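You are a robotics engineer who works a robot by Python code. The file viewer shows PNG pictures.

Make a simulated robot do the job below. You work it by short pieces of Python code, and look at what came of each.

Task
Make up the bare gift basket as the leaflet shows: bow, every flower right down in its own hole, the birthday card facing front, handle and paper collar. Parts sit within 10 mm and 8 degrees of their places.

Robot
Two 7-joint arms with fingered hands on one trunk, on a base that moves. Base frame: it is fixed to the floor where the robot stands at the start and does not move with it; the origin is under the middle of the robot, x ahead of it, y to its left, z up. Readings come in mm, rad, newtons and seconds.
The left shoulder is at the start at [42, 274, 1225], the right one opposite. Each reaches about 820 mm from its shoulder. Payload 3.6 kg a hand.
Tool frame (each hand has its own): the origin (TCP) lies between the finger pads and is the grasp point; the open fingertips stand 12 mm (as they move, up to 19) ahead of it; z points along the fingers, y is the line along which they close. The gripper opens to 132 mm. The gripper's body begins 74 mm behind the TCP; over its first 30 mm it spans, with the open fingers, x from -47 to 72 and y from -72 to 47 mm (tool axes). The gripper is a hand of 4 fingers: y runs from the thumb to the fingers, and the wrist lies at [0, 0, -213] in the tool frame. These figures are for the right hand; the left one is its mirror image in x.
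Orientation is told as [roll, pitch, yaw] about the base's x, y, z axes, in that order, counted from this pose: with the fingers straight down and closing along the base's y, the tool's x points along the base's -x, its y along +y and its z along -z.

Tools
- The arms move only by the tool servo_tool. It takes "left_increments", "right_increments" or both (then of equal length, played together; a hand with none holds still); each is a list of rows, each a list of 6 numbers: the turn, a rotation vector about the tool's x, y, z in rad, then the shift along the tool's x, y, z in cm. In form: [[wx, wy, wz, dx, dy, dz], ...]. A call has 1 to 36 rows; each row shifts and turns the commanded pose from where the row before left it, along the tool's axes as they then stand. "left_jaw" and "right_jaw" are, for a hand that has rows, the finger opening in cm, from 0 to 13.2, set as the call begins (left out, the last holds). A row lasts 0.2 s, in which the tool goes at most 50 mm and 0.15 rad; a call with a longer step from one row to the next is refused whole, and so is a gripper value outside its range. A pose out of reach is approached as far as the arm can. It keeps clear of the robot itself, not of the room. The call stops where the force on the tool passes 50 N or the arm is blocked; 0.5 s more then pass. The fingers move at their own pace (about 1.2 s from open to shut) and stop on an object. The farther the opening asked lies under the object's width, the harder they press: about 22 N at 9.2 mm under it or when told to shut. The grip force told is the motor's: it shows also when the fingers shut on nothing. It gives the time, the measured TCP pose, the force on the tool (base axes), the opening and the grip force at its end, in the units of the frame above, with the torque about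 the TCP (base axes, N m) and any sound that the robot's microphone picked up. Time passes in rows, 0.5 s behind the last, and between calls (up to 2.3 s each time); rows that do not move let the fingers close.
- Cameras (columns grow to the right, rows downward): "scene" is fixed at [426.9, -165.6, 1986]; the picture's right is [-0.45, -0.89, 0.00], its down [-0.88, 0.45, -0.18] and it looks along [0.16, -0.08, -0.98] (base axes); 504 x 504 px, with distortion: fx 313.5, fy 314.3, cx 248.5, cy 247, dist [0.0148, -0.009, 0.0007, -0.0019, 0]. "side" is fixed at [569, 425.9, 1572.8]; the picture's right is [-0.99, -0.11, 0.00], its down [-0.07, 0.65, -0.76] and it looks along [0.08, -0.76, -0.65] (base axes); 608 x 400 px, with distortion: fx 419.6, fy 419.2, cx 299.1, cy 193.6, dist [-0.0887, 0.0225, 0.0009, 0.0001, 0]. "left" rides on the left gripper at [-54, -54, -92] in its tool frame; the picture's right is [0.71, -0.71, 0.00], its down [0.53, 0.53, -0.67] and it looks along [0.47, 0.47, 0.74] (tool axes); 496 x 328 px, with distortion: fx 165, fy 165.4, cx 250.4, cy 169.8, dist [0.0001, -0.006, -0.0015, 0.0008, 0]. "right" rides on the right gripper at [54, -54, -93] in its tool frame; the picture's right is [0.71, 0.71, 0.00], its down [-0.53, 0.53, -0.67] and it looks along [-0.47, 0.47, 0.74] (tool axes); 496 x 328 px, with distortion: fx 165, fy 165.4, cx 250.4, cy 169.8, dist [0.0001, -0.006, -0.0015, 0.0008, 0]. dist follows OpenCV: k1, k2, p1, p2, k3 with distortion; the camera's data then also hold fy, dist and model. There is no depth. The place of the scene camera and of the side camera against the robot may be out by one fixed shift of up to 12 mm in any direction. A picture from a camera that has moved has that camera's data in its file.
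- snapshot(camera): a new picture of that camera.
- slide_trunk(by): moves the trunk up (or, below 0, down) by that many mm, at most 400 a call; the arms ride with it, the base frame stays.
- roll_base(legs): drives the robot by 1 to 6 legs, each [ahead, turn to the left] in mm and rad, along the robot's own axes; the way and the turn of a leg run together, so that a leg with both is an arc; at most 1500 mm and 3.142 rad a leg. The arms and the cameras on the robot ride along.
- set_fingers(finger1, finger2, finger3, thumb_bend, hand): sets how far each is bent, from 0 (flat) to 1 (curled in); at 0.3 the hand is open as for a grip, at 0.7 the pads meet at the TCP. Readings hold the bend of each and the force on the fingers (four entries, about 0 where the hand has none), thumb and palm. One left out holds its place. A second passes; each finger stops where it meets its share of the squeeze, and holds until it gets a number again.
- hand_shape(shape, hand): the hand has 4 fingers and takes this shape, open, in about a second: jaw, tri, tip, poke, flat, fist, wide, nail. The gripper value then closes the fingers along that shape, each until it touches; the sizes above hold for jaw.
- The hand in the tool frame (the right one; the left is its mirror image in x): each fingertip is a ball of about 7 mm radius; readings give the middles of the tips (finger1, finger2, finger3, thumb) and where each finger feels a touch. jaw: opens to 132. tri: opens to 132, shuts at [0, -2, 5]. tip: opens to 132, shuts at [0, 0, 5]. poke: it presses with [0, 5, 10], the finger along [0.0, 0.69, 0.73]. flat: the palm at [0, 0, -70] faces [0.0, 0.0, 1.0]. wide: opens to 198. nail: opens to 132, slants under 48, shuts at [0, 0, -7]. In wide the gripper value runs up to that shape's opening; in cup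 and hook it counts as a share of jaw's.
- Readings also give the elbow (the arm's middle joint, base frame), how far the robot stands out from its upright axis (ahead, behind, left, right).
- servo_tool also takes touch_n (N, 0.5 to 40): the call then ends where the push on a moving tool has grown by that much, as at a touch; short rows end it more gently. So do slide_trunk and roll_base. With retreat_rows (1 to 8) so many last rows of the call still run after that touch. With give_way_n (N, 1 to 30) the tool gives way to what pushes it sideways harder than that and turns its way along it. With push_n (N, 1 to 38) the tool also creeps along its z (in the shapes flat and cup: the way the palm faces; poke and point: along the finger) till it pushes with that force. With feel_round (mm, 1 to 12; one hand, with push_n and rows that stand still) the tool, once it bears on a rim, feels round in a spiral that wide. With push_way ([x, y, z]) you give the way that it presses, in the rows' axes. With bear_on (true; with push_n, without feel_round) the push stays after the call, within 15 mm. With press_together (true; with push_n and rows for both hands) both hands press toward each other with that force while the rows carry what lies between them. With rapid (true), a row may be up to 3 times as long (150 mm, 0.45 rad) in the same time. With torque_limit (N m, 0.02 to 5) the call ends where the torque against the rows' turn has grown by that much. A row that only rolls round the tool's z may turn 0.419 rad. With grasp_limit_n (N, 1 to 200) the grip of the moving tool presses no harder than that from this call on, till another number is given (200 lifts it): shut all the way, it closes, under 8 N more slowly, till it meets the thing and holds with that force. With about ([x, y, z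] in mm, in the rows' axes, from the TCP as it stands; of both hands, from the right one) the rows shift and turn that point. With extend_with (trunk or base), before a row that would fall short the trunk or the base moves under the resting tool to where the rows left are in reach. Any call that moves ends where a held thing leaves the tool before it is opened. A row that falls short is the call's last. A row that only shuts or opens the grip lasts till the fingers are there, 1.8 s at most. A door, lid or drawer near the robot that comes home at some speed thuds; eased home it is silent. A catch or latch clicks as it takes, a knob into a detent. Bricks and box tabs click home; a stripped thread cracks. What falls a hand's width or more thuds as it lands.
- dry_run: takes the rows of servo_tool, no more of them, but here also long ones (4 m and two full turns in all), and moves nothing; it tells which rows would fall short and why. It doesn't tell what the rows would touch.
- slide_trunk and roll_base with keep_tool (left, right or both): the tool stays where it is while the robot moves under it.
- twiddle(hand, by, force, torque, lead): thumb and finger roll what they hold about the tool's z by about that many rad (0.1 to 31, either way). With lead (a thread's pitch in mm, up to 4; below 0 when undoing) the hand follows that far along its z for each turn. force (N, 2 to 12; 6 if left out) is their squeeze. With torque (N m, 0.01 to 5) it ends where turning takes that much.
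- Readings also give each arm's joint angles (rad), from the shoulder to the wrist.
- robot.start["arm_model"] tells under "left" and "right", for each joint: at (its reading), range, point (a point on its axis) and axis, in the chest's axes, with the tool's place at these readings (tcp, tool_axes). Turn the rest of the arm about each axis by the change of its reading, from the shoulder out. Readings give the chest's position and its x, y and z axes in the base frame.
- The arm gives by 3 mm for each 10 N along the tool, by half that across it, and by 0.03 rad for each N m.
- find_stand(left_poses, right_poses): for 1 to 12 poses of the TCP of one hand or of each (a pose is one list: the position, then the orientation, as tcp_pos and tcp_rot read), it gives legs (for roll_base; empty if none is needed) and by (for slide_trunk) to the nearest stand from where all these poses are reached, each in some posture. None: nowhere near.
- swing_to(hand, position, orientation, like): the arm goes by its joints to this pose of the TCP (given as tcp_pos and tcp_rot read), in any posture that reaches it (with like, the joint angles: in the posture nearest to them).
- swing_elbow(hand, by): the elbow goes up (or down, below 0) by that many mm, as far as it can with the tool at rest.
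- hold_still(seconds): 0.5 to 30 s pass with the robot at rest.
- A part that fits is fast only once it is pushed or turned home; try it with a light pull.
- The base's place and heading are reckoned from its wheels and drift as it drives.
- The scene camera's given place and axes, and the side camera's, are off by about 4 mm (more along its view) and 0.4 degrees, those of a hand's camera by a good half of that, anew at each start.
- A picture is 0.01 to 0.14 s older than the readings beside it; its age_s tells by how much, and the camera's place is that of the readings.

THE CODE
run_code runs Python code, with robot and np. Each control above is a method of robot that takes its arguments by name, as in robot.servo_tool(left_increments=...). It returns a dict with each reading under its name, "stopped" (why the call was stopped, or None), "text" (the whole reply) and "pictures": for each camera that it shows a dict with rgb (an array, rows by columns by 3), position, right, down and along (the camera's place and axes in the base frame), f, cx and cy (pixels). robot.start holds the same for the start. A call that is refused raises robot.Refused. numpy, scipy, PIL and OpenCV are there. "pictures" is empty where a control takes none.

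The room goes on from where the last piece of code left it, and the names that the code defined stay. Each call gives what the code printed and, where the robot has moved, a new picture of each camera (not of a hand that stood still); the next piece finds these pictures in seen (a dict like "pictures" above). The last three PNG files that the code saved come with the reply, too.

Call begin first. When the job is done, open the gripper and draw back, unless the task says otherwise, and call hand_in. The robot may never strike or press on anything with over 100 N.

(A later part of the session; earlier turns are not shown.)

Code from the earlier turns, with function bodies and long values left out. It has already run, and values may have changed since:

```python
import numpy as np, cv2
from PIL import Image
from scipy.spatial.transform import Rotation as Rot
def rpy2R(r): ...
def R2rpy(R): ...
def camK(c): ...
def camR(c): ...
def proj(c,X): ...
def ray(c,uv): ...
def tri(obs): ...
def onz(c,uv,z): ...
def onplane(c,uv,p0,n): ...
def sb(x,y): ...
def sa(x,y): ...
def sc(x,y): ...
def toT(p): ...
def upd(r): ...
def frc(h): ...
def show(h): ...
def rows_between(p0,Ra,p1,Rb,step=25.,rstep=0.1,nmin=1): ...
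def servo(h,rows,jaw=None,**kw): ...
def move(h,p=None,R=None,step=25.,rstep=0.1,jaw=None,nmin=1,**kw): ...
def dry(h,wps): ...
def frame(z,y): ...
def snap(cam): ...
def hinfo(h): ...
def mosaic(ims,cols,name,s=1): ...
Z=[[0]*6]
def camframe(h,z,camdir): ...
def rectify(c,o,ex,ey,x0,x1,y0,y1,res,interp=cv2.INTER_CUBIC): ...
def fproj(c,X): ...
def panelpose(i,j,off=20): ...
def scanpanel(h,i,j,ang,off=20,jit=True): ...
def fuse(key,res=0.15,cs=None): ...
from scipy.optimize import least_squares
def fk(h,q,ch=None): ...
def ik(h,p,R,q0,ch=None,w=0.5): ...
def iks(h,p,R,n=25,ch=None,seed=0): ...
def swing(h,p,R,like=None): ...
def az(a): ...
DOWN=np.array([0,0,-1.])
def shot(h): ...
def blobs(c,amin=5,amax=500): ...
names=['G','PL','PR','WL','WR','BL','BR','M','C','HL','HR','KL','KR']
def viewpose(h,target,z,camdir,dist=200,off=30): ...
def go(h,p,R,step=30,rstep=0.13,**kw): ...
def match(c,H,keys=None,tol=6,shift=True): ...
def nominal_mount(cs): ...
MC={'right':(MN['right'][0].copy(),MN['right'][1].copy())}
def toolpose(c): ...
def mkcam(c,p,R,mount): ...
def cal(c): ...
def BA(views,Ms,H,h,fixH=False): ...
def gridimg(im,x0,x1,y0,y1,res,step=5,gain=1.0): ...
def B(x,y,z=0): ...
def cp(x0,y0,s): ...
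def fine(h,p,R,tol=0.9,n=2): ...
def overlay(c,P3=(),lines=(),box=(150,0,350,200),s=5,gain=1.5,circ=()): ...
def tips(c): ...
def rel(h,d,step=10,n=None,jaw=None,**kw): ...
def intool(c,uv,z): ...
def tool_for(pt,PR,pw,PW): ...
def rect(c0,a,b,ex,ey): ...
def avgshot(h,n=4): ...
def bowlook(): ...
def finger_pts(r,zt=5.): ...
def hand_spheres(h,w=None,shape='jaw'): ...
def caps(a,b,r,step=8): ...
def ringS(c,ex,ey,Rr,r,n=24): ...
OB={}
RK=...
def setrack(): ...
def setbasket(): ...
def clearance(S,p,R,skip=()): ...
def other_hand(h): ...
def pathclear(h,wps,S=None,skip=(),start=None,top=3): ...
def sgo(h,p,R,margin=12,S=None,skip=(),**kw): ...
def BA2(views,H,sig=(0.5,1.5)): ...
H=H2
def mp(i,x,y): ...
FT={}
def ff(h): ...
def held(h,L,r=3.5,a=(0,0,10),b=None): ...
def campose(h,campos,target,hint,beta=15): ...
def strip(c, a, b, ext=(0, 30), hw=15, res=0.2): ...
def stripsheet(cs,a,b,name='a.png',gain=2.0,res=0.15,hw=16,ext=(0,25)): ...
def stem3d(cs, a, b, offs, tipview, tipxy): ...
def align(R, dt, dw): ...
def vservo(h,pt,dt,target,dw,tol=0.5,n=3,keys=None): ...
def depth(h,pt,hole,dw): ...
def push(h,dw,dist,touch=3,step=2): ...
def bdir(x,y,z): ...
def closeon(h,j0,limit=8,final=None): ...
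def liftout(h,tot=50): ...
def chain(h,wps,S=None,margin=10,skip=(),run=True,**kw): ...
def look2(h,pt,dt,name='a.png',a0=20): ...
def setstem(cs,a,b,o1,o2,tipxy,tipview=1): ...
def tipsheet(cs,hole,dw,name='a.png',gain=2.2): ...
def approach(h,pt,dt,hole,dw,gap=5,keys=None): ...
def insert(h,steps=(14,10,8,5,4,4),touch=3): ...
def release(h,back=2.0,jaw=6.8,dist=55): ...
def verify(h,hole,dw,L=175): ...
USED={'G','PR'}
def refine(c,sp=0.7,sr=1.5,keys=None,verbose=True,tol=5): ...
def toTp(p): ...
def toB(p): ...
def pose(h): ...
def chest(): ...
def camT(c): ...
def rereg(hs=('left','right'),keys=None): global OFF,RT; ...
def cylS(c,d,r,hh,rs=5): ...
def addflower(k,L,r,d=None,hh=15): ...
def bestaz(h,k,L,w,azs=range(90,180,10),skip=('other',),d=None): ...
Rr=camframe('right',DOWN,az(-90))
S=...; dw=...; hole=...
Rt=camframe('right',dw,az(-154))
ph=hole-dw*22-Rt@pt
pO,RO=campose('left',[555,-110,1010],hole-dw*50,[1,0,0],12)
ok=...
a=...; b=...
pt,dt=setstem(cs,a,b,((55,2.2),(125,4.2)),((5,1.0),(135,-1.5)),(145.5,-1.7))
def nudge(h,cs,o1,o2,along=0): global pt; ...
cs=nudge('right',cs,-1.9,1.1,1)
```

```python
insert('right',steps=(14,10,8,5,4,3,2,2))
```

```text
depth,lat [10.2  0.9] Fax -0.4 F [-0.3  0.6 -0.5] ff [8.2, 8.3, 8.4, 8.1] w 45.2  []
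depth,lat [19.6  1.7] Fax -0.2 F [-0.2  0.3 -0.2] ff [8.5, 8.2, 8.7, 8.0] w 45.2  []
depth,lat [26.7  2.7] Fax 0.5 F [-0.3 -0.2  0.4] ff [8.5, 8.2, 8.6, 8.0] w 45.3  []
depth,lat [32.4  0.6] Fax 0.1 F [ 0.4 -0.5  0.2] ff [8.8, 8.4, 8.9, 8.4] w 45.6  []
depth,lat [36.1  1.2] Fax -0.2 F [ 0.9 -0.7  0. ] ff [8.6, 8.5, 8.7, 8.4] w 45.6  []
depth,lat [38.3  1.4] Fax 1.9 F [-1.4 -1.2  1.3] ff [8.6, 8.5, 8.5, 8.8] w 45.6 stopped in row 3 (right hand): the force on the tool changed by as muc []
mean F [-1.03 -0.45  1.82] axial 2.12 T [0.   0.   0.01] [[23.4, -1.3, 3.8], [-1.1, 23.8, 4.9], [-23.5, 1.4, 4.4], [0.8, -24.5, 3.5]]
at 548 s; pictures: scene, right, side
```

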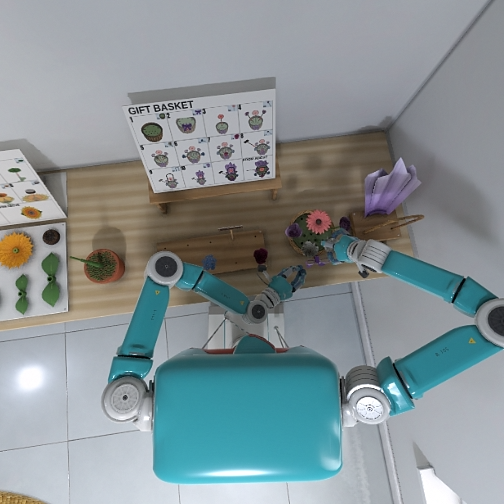

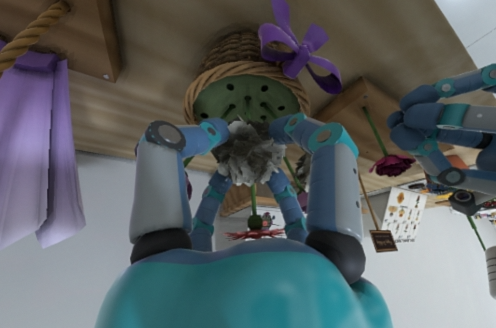

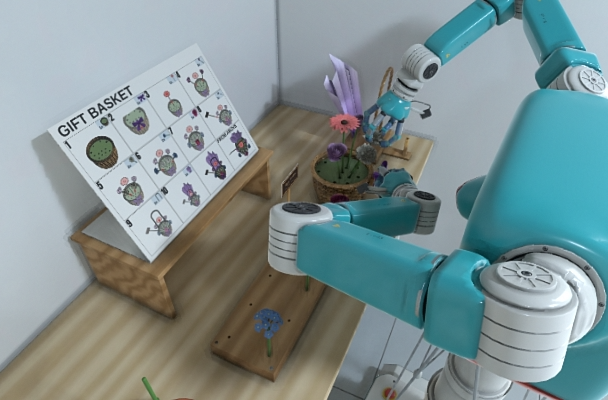

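```python
release('right',back=1.0,jaw=6.0,dist=60);USED.add('WR');addflower('WR',124,24,bdir(25,-49,112),hh=16)
cs=verify('right',hole,dw,L=160)
p,R=pose('left')
chain('left',[(p+[0,5,50],R),([560,-150,1090],camframe('left',[0.35,-0.65,-0.6],az(15))),([590,0,1150],camframe('left',[0.15,-0.3,-1],az(40))),([620,200,1130],camframe('left',DOWN,az(80)))]);show('left')
bestaz('right','BR',155,60,range(-180,-90,10),skip=('other',))
print(dry('right',[([540,-300,1130],camframe('right',DOWN,az(-110))),([590,0,1130],Rr),([615,73,962],Rr)])['text'].split('\n')[0][:300])
```

```text
open 60.6 [0.0, 0.1, 0.0, 0.0]
[0.0, 0.0, 0.0, 0.1]
right p [ 581.6 -345.3 1053.3] z [ 0.352  0.194 -0.916] y [0.27  0.916 0.297] F [-0.3 -0.3 -0.9] w 60.6 g 0.0 elb [ 287. -549. 1351.] q [ 2.05  1.58 -2.09  2.26 -1.47  0.79  2.73] stop None
refine ['BL', 'BR', 'M'] [-0.8 -0.4 -0.4 -0.3  0.6  0. ] rms px 0.04
refine ['BR', 'M'] [-0.5 -0.2  0.3 -0.4 -0.  -0.7] rms px 0.11
[('f_WL', 34), ('r_m', 41), ('bow', 60)] every row is in reach
left p [ 620.9  199.9 1127.5] z [ 0.001 -0.    -1.   ] y [-0.82  -0.573 -0.001] F [ 0.5 -0.2 -0.3] w 5.0 g 0.1 elb [ 507.  467. 1351.] q [ 1.86  1.31 -1.48  2.09  1.99 -1.5  -1.27] stop None
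-180 [('f_PR', 7), ('f_WR', 12), ('handle', 43)]
-170 [('f_WR', 12), ('f_PR', 12), ('handle', 41)]
-160 [('f_WR', 6), ('f_PR', 18), ('handle', 43)]
-150 [('f_WR', -1), ('f_PR', 16), ('handle', 48)]
-140 [('f_WR', -5), ('f_PR', 9), ('bow', 51)]
-130 [('f_WR', -5), ('f_PR', 2), ('bow', 53)]
-120 [('f_WR', 0), ('f_PR', 0), ('handle', 51)]
-110 [('f_PR', 3), ('f_WR', 7), ('handle', 45)]
-100 [('f_PR', 9), ('f_WR', 14), ('handle', 42)]
every row is in reach
at 561 s; pictures: scene, right, left, side, a.png
```

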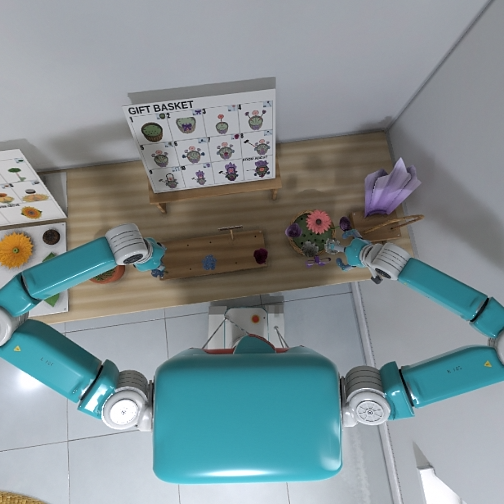

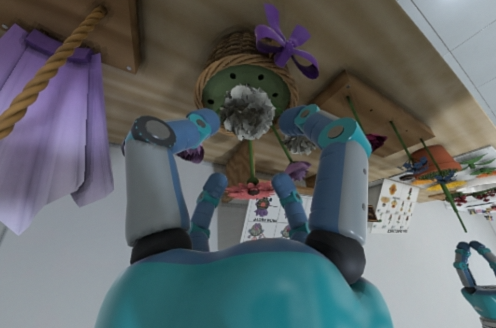

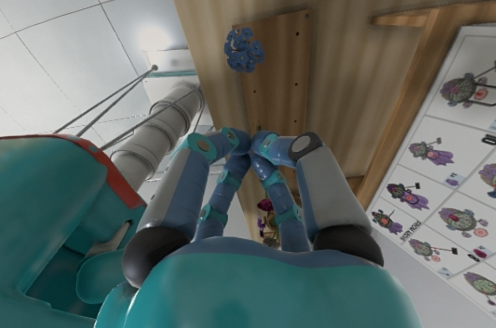

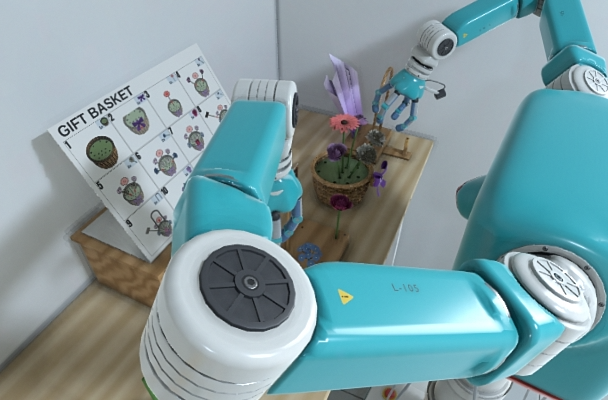

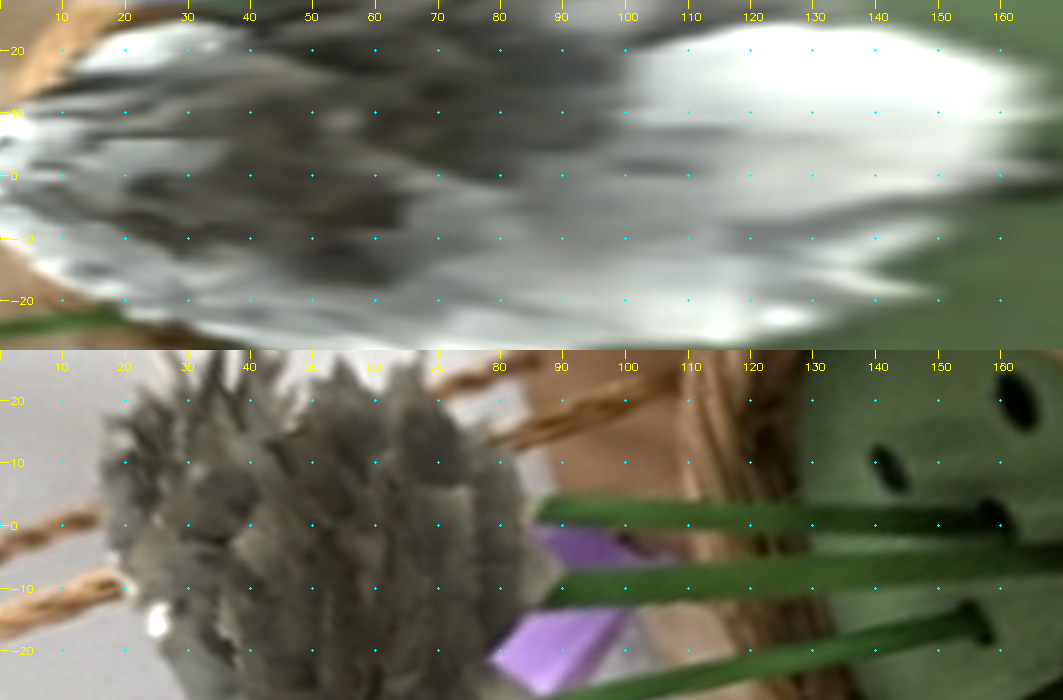

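```python
chain('left',[([600,320,1170],camframe('left',DOWN,az(80)))])
X=RK['bR'];p,R=pose('right')
ok=chain('right',[(p-dw*50,R),([545,-280,1140],camframe('right',DOWN,az(-110))),([590,0,1130],Rr)])
servo('right',Z*2,7.2)
if ok and chain('right',[([X[0],X[1],1090],Rr),([X[0],X[1],1015],Rr)]):
    show('right')
    c=cal(shot('right'));Image.fromarray(overlay(c,P3=[X],lines=[[X,FT['bR']]],circ=tips(c)+[(X,25)],box=(150,40,350,220),s=4)).save('a.png')
```

```text
[('pot', 126), ('r_bL', 137), ('r_card', 181)] every row is in reach
[('f_WR', 50), ('f_G', 51), ('f_PR', 53)] every row is in reach
[('r_card', 29), ('r_bR', 36), ('r_bL', 119)] every row is in reach
right p [ 616.1   73.  1016.6] z [ 0.     0.001 -1.   ] y [-0.706  0.708  0.001] F [-0.4 -0.  -0.3] w 71.7 g 0.1 elb [ 514. -195. 1290.] q [ 1.92  0.09 -1.55  1.23 -1.21  1.33  2.09] stop None
at 573 s; pictures: scene, right, left, side, a.png
```

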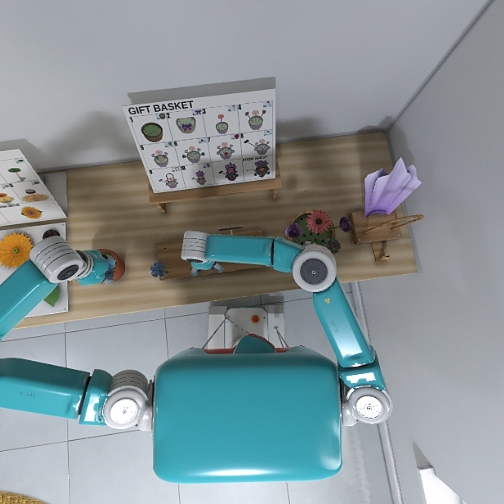

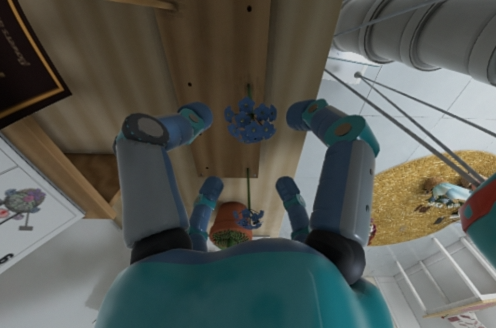

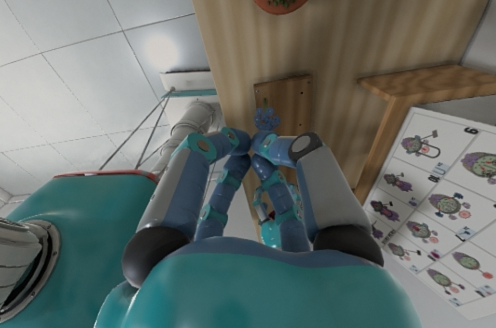

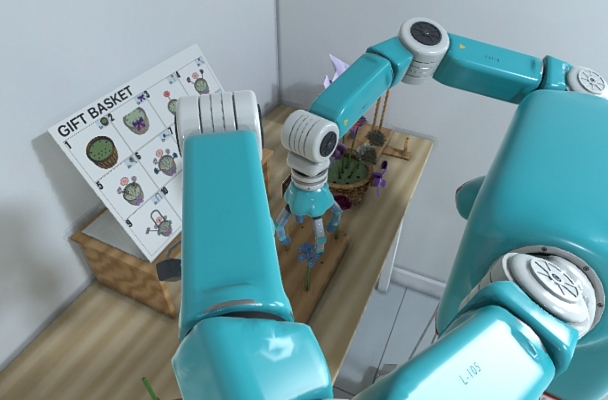

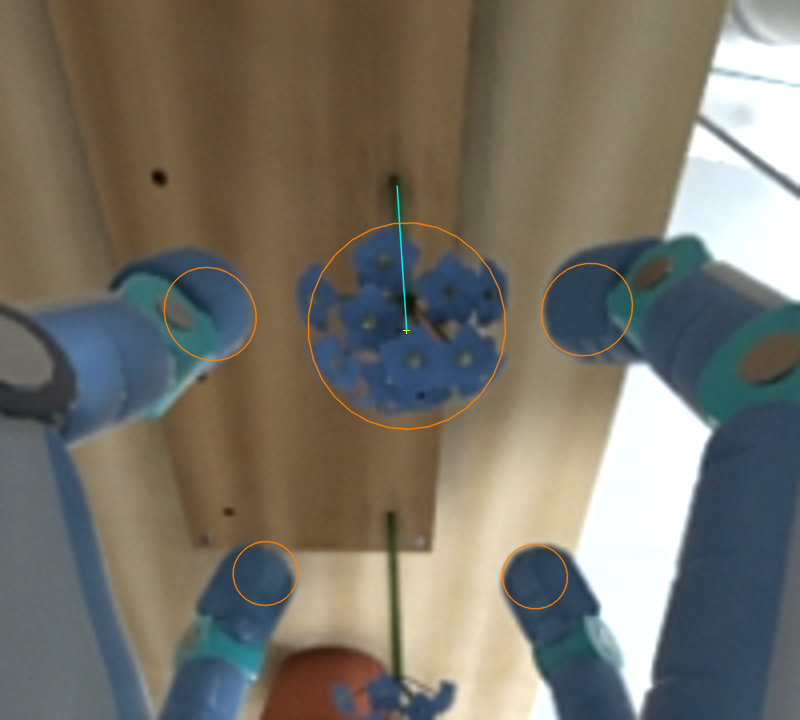

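```python
rel('right',np.array([615.5,71.5,995])-c['p'],step=5,touch_n=2)
rel('right',[0,0,-36],step=4,touch_n=2);show('right');print(ff('right'))
closeon('right',5.8,limit=10);hinfo('right')
c=cal(shot('right'));Image.fromarray(overlay(c,circ=tips(c),box=(160,60,340,220),s=4)).save('a.png')
```

```text
right p [614.2  70.2 959.9] z [ 0.001  0.002 -1.   ] y [-0.709  0.705  0.001] F [ 0.1 -0.3  0.1] w 71.7 g 0.1 elb [ 521. -189. 1256.] q [ 1.83  0.05 -1.63  1.22 -1.28  1.24  2.11] stop None
[0.0, 0.1, 0.1, 0.1]
5.8 56.9 [0.0, 0.0, 0.1, 0.0]  [-0.6  0.1 -0.1]
5.2 51.4 [0.1, 0.0, 0.0, 0.0]  [-0.5  0.8 -0.2]
4.6 46.8 [3.0, 2.8, 2.9, 3.0] [[24.3, -0.6, 4.9], [-1.5, 24.1, 5.0], [-25.3, 0.6, 4.9], [0.3, -24.6, 5.4]] [ 0.3 -0.4 -0.3]
hold 46.4 [8.3, 8.1, 8.3, 8.2] [[24.9, -1.6, 4.4], [-1.2, 23.6, 4.3], [-24.3, 0.5, 4.9], [0.5, -25.5, 3.8]] [1.5 0.3 0.8]
jaw w 46.4 bend [0.57, 0.57, 0.57, 0.56] tips [[29.3, -0.1, 4.8], [-0.1, 27.5, 5.2], [-29.0, -0.9, 4.8], [-0.3, -29.3, 3.6]] ff [8.3, 8.1, 8.3, 0.1, 8.2, 0.1]
at 581 s; pictures: scene, right, side, a.png
```

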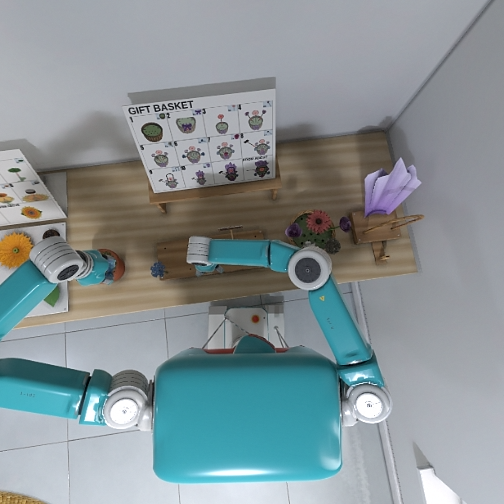

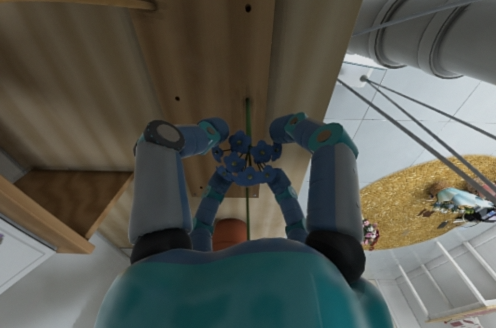

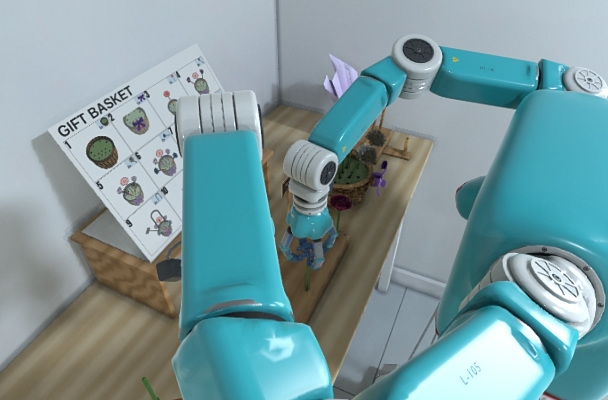

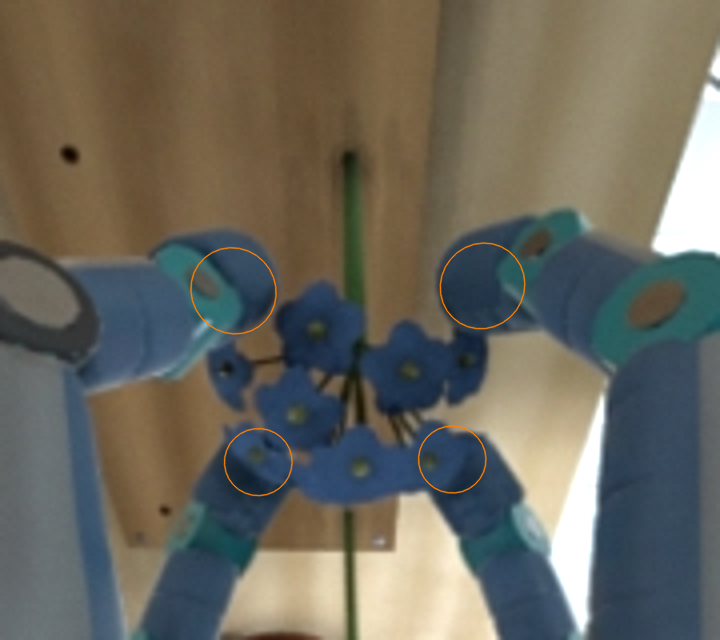

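```python
L0=pose('right')[0][2]-804.5;print(L0)
if min(ff('right'))>2 and liftout('right'):
    OB.pop('r_bR');RK.pop('bR')
    pt=np.array([0,0,L0]);dt=np.array([0,0,1.]);S=held('right',L0)
    hole=H['BR'];dw=-bdir(1,-0.717,1.48)
    ok=chain('right',[([600,65,1050],Rr),([545,0,1100],Rr),([520,-250,1120],Rr),([520,-400,1110],camframe('right',[0.15,0.2,-1],az(-90)))],S);show('right')
    for a_ in (-172,-82,8):
        Rt=camframe('right',dw,az(a_));ph=hole-dw*25-Rt@pt
        wp=[(ph-dw*40,Rt),(ph,Rt)];print(a_)
        chain('right',wp+[(hole+dw*43-Rt@pt,Rt)],hand_spheres('right',58),run=False);chain('right',wp,S,run=False)
```

```text
155.60000000000002
[615.9  71.2 971.4] [ 0.5 -0.3 -0.4] [8.2, 8.0, 8.4, 8.2] 46.4
[615.7  70.9 986.3] [-0.5 -0.4  0.5] [8.3, 8.2, 8.4, 8.1] 46.4
[ 613.4   71.7 1008.2] [-0.2 -0.2 -0.9] [8.2, 8.2, 8.5, 8.3] 46.4
[('table', 20), ('f_WR', 37), ('r_card', 38)] every row is in reach
right p [ 518.8 -399.6 1109.4] z [ 0.146  0.201 -0.969] y [-0.717  0.696  0.036] F [-0.4 -0.1  0.1] w 46.2 g 10.0 elb [ 226. -570. 1319.] q [ 1.62  1.81 -1.41  2.17 -1.13  1.31  1.31] stop None
-172
[('f_PR', 10), ('f_WR', 13), ('handle', 42)] every row is in reach
[('rim', 2), ('foam', 16), ('f_WR', 24)] every row is in reach
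-82
[('f_WR', 4), ('f_PR', 20), ('handle', 39)] every row is in reach
[('rim', 2), ('foam', 16), ('f_WR', 28)] every row is in reach
8
[('f_PR', 10), ('f_WR', 13), ('handle', 42)] every row is in reach
[('rim', 2), ('foam', 16), ('f_WR', 28)] every row is in reach
at 591 s; pictures: scene, right, side
```

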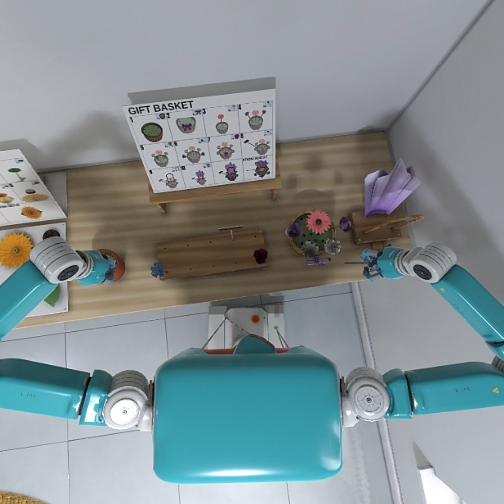

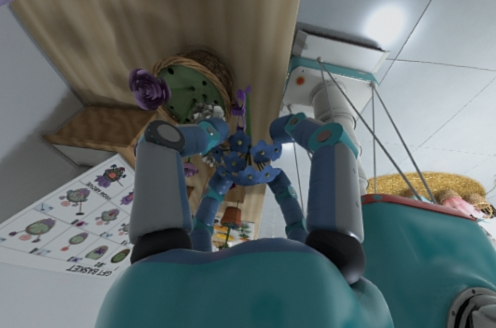

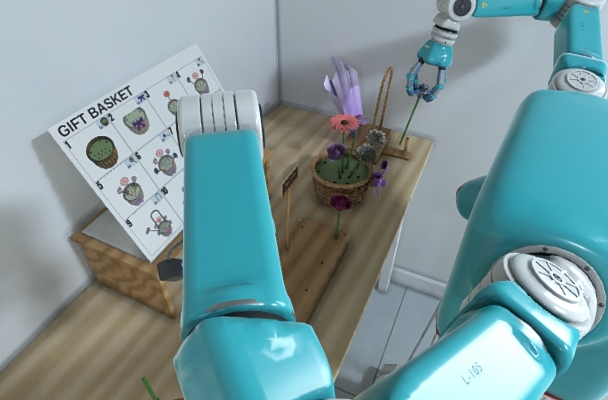

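```python
Rt=camframe('right',dw,az(-173));ph=hole-dw*25-Rt@pt+[0,0,10]
pO,RO=campose('left',[545,-130,1000],hole-dw*45,[1,0,0],12);print(pO,RO[:,2])
ok=chain('left',[([590,0,1150],camframe('left',[0.15,-0.3,-1],az(40))),([540,-150,1090],camframe('left',[0.35,-0.65,-0.6],az(15))),(pO+[0,5,50],RO),(pO,RO)]);show('left')
if ok and chain('right',[(ph-dw*40+[0,0,10],Rt),(ph,Rt)],S,margin=6):
    show('right');cs,a,b=look2('right',pt,dt)
```

```text
[ 530.378 -238.535  958.694] [ 0.503 -0.808 -0.306]
[('f_WL', 33), ('r_m', 36), ('bow', 42)] every row is in reach
left p [ 529.  -238.1  958.1] z [ 0.504 -0.809 -0.303] y [-0.611 -0.086 -0.787] F [ 0.5  0.3 -0.1] w 5.0 g 0.1 elb [ 572.  157. 1131.] q [ 1.42  0.07 -1.75  1.84 -0.15 -1.18 -0.71] stop None
[('rim', 8), ('f_WR', 16), ('foam', 26)] every row is in reach
right p [ 576.9 -430.7 1025.5] z [ 0.388  0.509 -0.768] y [0.569 0.523 0.634] F [-0.5  0.3 -0.7] w 46.5 g 9.7 elb [ 225. -576. 1296.] q [ 1.42  1.81 -1.69  1.97 -0.76  0.71  2.21] stop None
refine ['BL', 'M', 'C'] [ 0.1 -0.1 -0.1 -0.  -0.1  0.2] rms px 0.09
refine ['BR', 'M'] [ 0.2 -0.1  0.4 -0.3 -0.3 -0.1] rms px 0.04
at 605 s; pictures: scene, right, left, side, a.png
```

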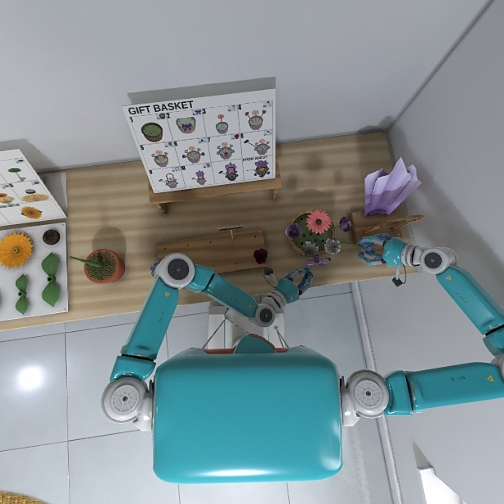

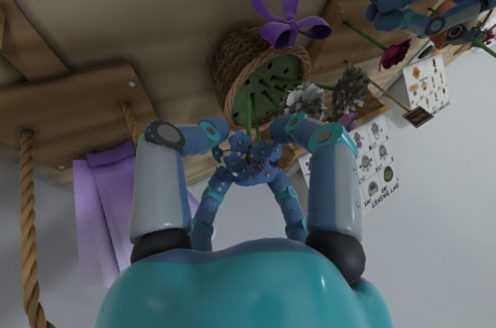

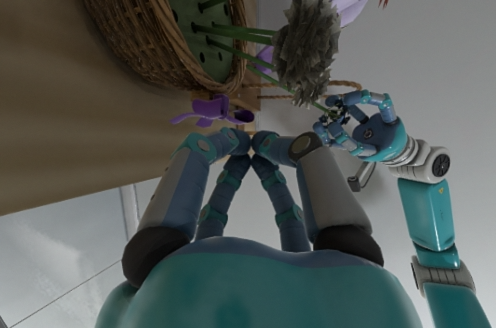

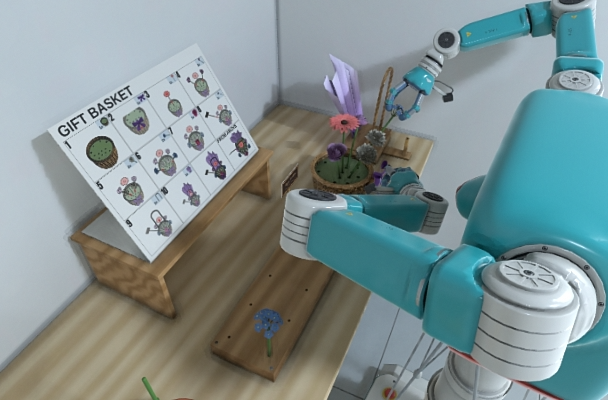

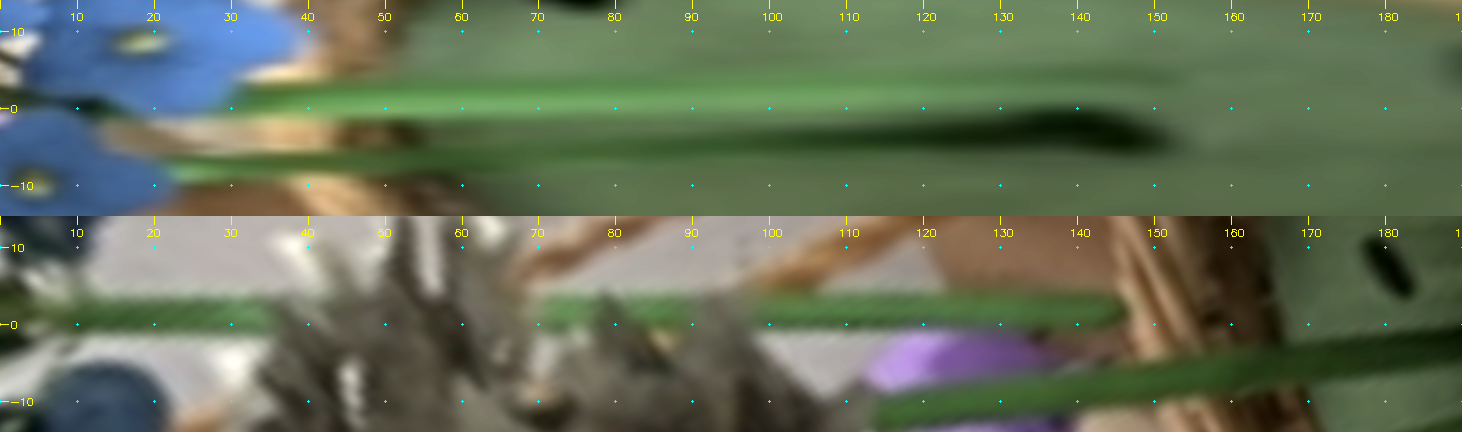

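```python
pt,dt=setstem(cs,a,b,((40,1.0),(135,2.9)),((10,1.1),(135,1.7)),(146,1.7))
vservo('right',pt,dt,hole-dw*12+[0,0,4],dw,tol=1.5,n=1)
cs=approach('right',pt,dt,hole,dw,gap=6)
mosaic([overlay(cs[0],P3=[H[k] for k in names],box=(205,40,305,140),s=6,gain=2),overlay(cs[1],P3=[H[k] for k in names],box=(165,0,265,100),s=6,gain=2)],2,'b.png')
```

```text
pt [ -1.585  -2.851 151.506] dt [-0.015 -0.013  1.   ]
 err [  3.97  11.2  -16.36] lat 3.99 ang 1.16
 err [ 0.14  1.72 -1.  ] lat 1.04 ang 0.14
 err [ 2.39  4.61 -9.52] lat 2.32 ang 0.14
 err [28.57 -7.34  0.28] lat 28.64 ang 0.11
 err [-27.27   6.    -0.07] lat 26.92 ang 0.06
 err [-0.42 -0.64  0.2 ] lat 0.47 ang 0.1
refine ['BL', 'C'] [-0.8  0.  -1.1 -0.4  0.5  0.5] rms px 0.05
refine ['BR', 'M'] [ 0.1 -0.2  0.3 -0.  -0.1  0.5] rms px 0.13
at 609 s; pictures: scene, right, side, a.png, b.png
```

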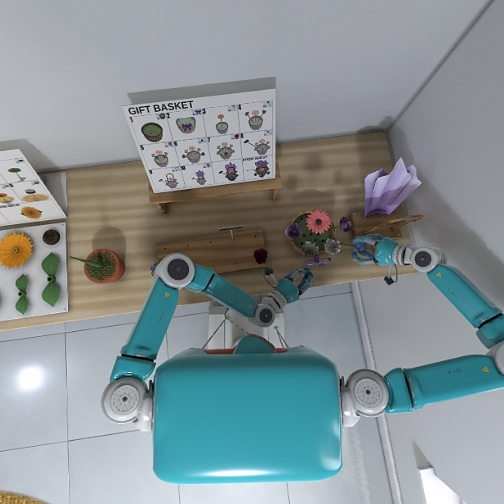

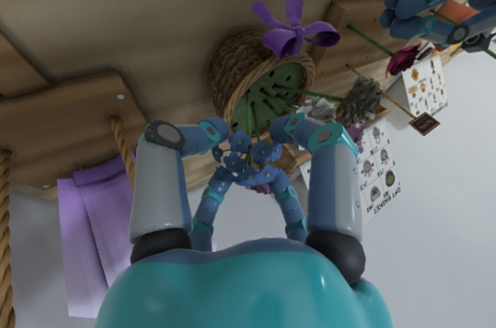

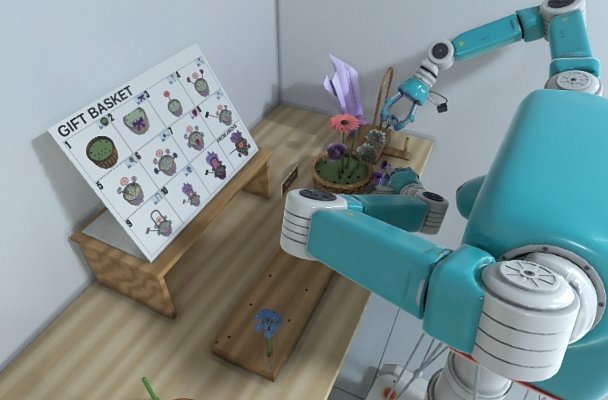

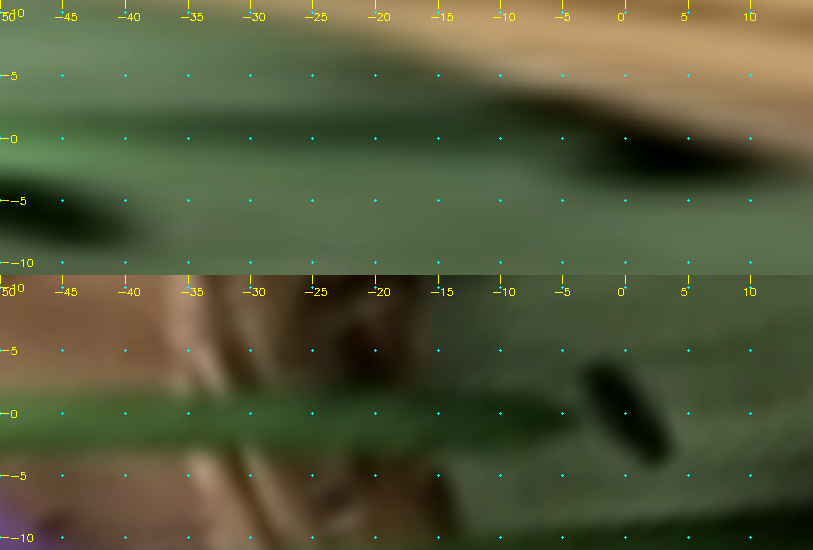

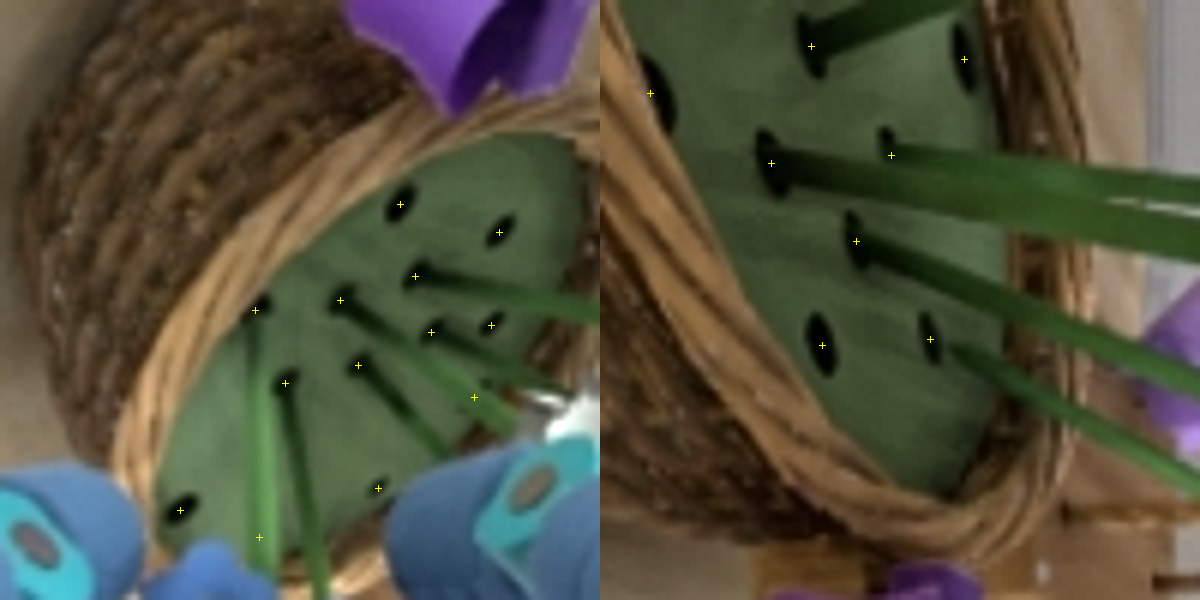

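```python
def refine(c,sp=0.7,sr=1.5,keys=None,verbose=True,tol=2.5):
    keys=[k for k in names if k not in USED] if keys is None else keys
    c0=cal(c);m=match(c0,H,keys,tol=tol,shift=False);ks=list(m)
    if len(ks)<1:
        if verbose:print('no holes')
        return c0
    mount=MC[c['h']];p,R=c0['p'],c0['R']
    mk=lambda x:mkcam(c,p+x[:3],Rot.from_rotvec(x[3:]*1e-3).as_matrix()@R,mount)
    f=lambda x:np.r_[x[:3]/sp,x[3:]/sr,((fproj(mk(x),np.array([H[k] for k in ks]))-np.array([m[k][:2] for k in ks]))/0.25).ravel()]
    s=least_squares(f,np.zeros(6),loss='soft_l1')
    if verbose: print('refine',ks,s.x.round(1),'rms px',(0.25*np.sqrt(np.mean(s.fun[6:]**2))).round(2))
    return mk(s.x) if np.linalg.norm(s.x[:3])<3.5 else c0
insert('right',steps=(14,10,8,5,4,3,2,2,2))
```

```text
depth,lat [8.7 0.8] Fax -0.7 F [ 0.6  0.4 -0.3] ff [8.9, 8.1, 9.2, 8.0] w 46.5  []
depth,lat [18.4  1.2] Fax 0.5 F [-0.4 -0.7  0. ] ff [8.9, 8.1, 9.1, 8.1] w 46.5  []
depth,lat [26.3  1.7] Fax 0.1 F [-0.4 -0.1 -0.2] ff [8.9, 8.1, 9.1, 8.0] w 46.5  []
depth,lat [30.2  1.6] Fax -0.2 F [-0.8  0.1 -0.6] ff [9.0, 8.1, 9.1, 8.0] w 46.5  []
depth,lat [35.7  1.2] Fax -0.4 F [ 0.   0.5 -0.1] ff [8.9, 8.3, 9.2, 8.7] w 45.5  []
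depth,lat [37.9  2. ] Fax 0.5 F [-0.3 -0.4  0.3] ff [8.9, 8.8, 9.2, 8.9] w 45.6  []
depth,lat [39.8  1.1] Fax -0.4 F [-0.4  0.5 -0.4] ff [9.0, 8.5, 9.2, 8.7] w 45.6  []
depth,lat [41.6  1.2] Fax 0.7 F [ 0.7 -1.   0.6] ff [9.0, 8.6, 9.1, 9.0] w 45.4  []
depth,lat [44.3  1.2] Fax -0.6 F [-0.3  0.4 -0.6] ff [9.0, 8.6, 9.2, 9.1] w 45.4  []
mean F [-0.06 -0.4  -0.07] axial 0.17 T [ 0.01  0.04 -0.01] [[24.3, -1.0, 3.6], [-0.9, 24.3, 3.1], [-24.8, 0.2, 3.8], [0.7, -24.6, 4.9]]
at 622 s; pictures: scene, right, side
```

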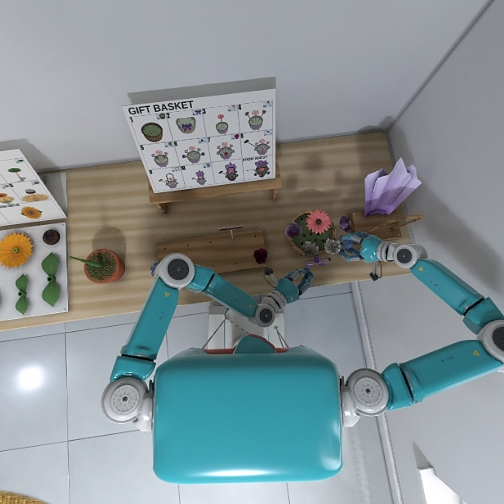

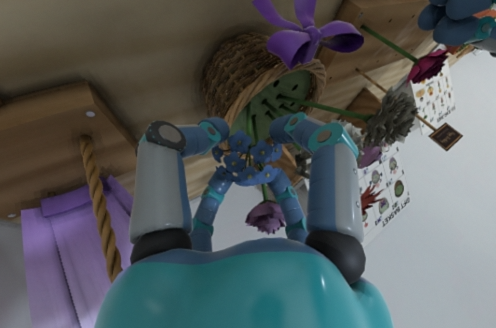

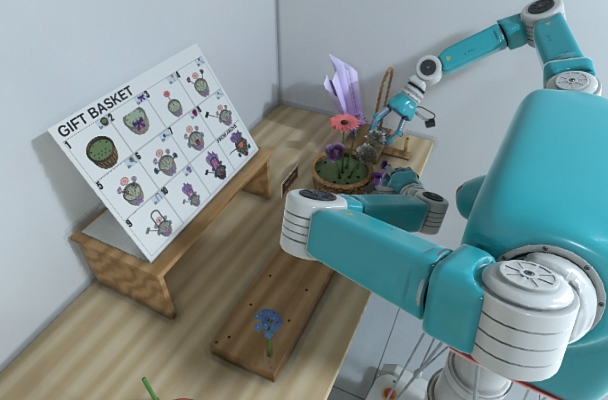

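```python
insert('right',steps=(2,2,2,2))
cs=[refine(avgshot('right',2)),refine(avgshot('left',2))]
mosaic([overlay(cs[0],P3=[H[k] for k in names],box=(215,50,315,150),s=6,gain=2),overlay(cs[1],P3=[H[k] for k in names],box=(165,0,265,100),s=6,gain=2)],2,'b.png')
```

```text
depth,lat [44.3  2.3] Fax 2.6 F [-1.6 -2.1  1.2] ff [9.1, 8.4, 9.1, 9.4] w 45.6 stopped in row 2 (right hand): the force on the tool changed by as muc []
mean F [-1.09 -1.37  0.51] axial 1.51 T [0.01 0.   0.01] [[24.0, -1.0, 3.7], [-0.7, 24.0, 4.0], [-23.9, 0.7, 4.0], [1.3, -23.9, 5.6]]
refine ['BL', 'C'] [-0.5  0.1 -0.6 -0.2  0.2  0.4] rms px 0.08
refine ['M'] [-0.2 -0.  -0.1  0.   0.1 -0.1] rms px 0.02
at 624 s; pictures: scene, side, b.png
```

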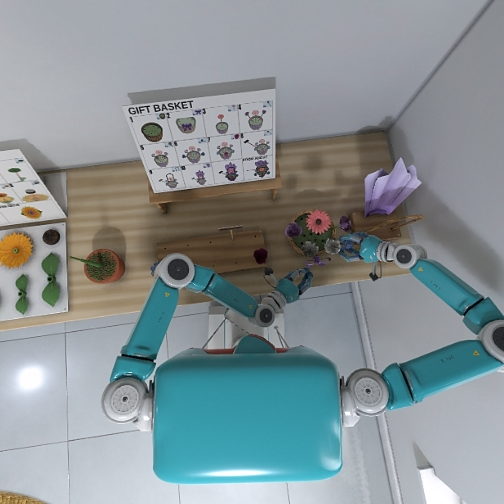

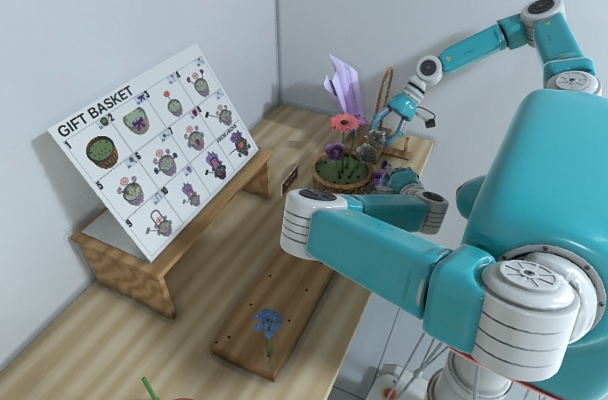

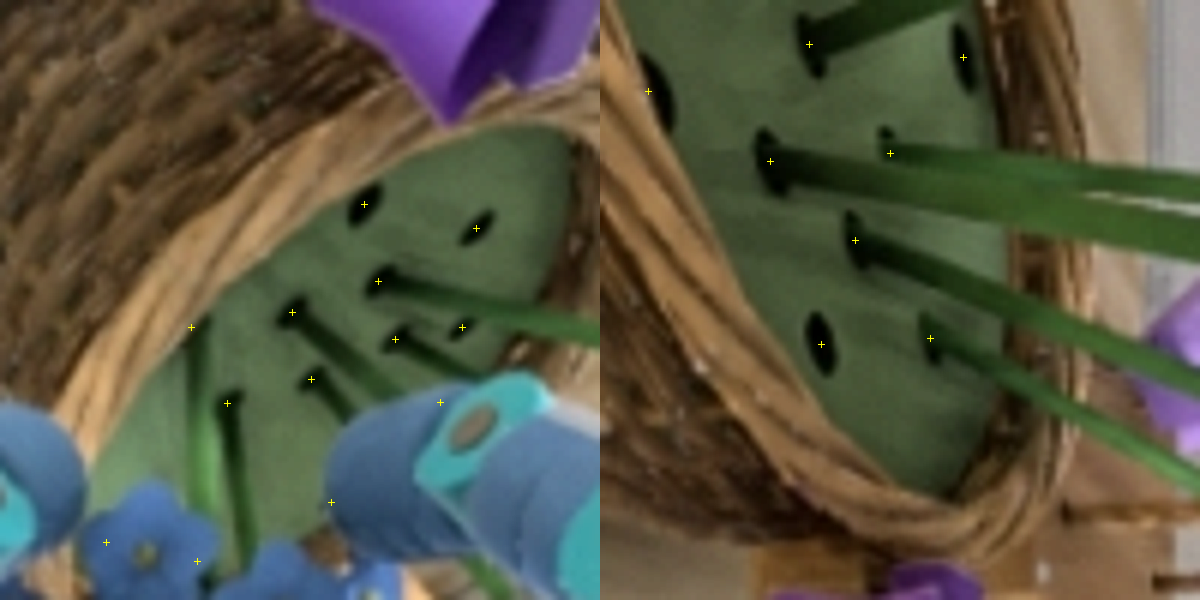

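```python
release('right',back=0.8,jaw=6.0,dist=55);USED.add('BR');addflower('BR',103,24.5,bdir(1,-0.717,1.40),hh=13)
cs=verify('right',hole,dw,L=150)
p,R=pose('left');X=RK['bL'];Rl=camframe('left',DOWN,az(90))
ok=chain('left',[(p+[0,5,50],R),([540,-150,1090],camframe('left',[0.35,-0.65,-0.6],az(15))),([590,0,1150],camframe('left',[0.15,-0.3,-1],az(40))),([620,220,1100],Rl)])
servo('left',Z*2,7.2)
if ok and chain('left',[([X[0],X[1],1015],Rl)]):
    show('left')
    c=cal(shot('left'));Image.fromarray(overlay(c,P3=[X],lines=[[X,FT['bL']]],circ=tips(c)+[(X,25)],box=(150,40,350,220),s=3)).save('b.png')
bestaz('left','BL',155,60,range(80,190,10),skip=('other',))
```

```text
open 59.9 [0.0, 0.1, 0.0, 0.0]
[0.1, 0.0, 0.0, 0.1]
right p [ 581.9 -419.8 1004. ] z [ 0.384  0.527 -0.758] y [0.565 0.515 0.645] F [ 0.   0.2 -0.2] w 59.9 g 0.2 elb [ 240. -577. 1288.] q [ 1.34  1.76 -1.67  1.96 -0.74  0.65  2.18] stop None
refine ['BL'] [-0.7  0.3 -0.2  0.   0.3  0.4] rms px 0.08
refine ['M'] [-0.2 -0.  -0.1  0.   0.1 -0.1] rms px 0.02
[('f_WL', 33), ('r_m', 42), ('bow', 50)] every row is in reach
[('r_bL', 34), ('pot', 95), ('r_card', 161)] every row is in reach
left p [ 615.8  244.9 1013.2] z [ 0.001 -0.004 -1.   ] y [-0.707 -0.707  0.002] F [-0.1 -0.4 -0.5] w 71.1 g 0.1 elb [ 498.  499. 1310.] q [ 1.67  1.4  -1.66  2.22  1.73 -1.26 -1.12] stop None
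80 [('f_WL', 5), ('r_m', 19), ('f_PL', 20)]
90 [('f_WL', 11), ('f_PL', 14), ('r_m', 18)]
100 [('f_PL', 7), ('f_WL', 12), ('r_m', 20)]
110 [('f_PL', 2), ('f_WL', 5), ('r_m', 12)]
120 [('f_WL', -2), ('f_PL', 0), ('r_m', 5)]
130 [('f_WL', -5), ('r_m', 4), ('f_PL', 4)]
140 [('f_WL', -4), ('r_m', 9), ('f_PL', 11)]
150 [('f_WL', 1), ('r_m', 17), ('f_PL', 18)]
160 [('f_WL', 8), ('f_PL', 17), ('r_m', 27)]
170 [('f_PL', 11), ('f_WL', 14), ('r_m', 28)]
180 [('f_PL', 6), ('f_WL', 11), ('r_m', 19)]
at 640 s; pictures: scene, right, left, side, a.png, b.png
```

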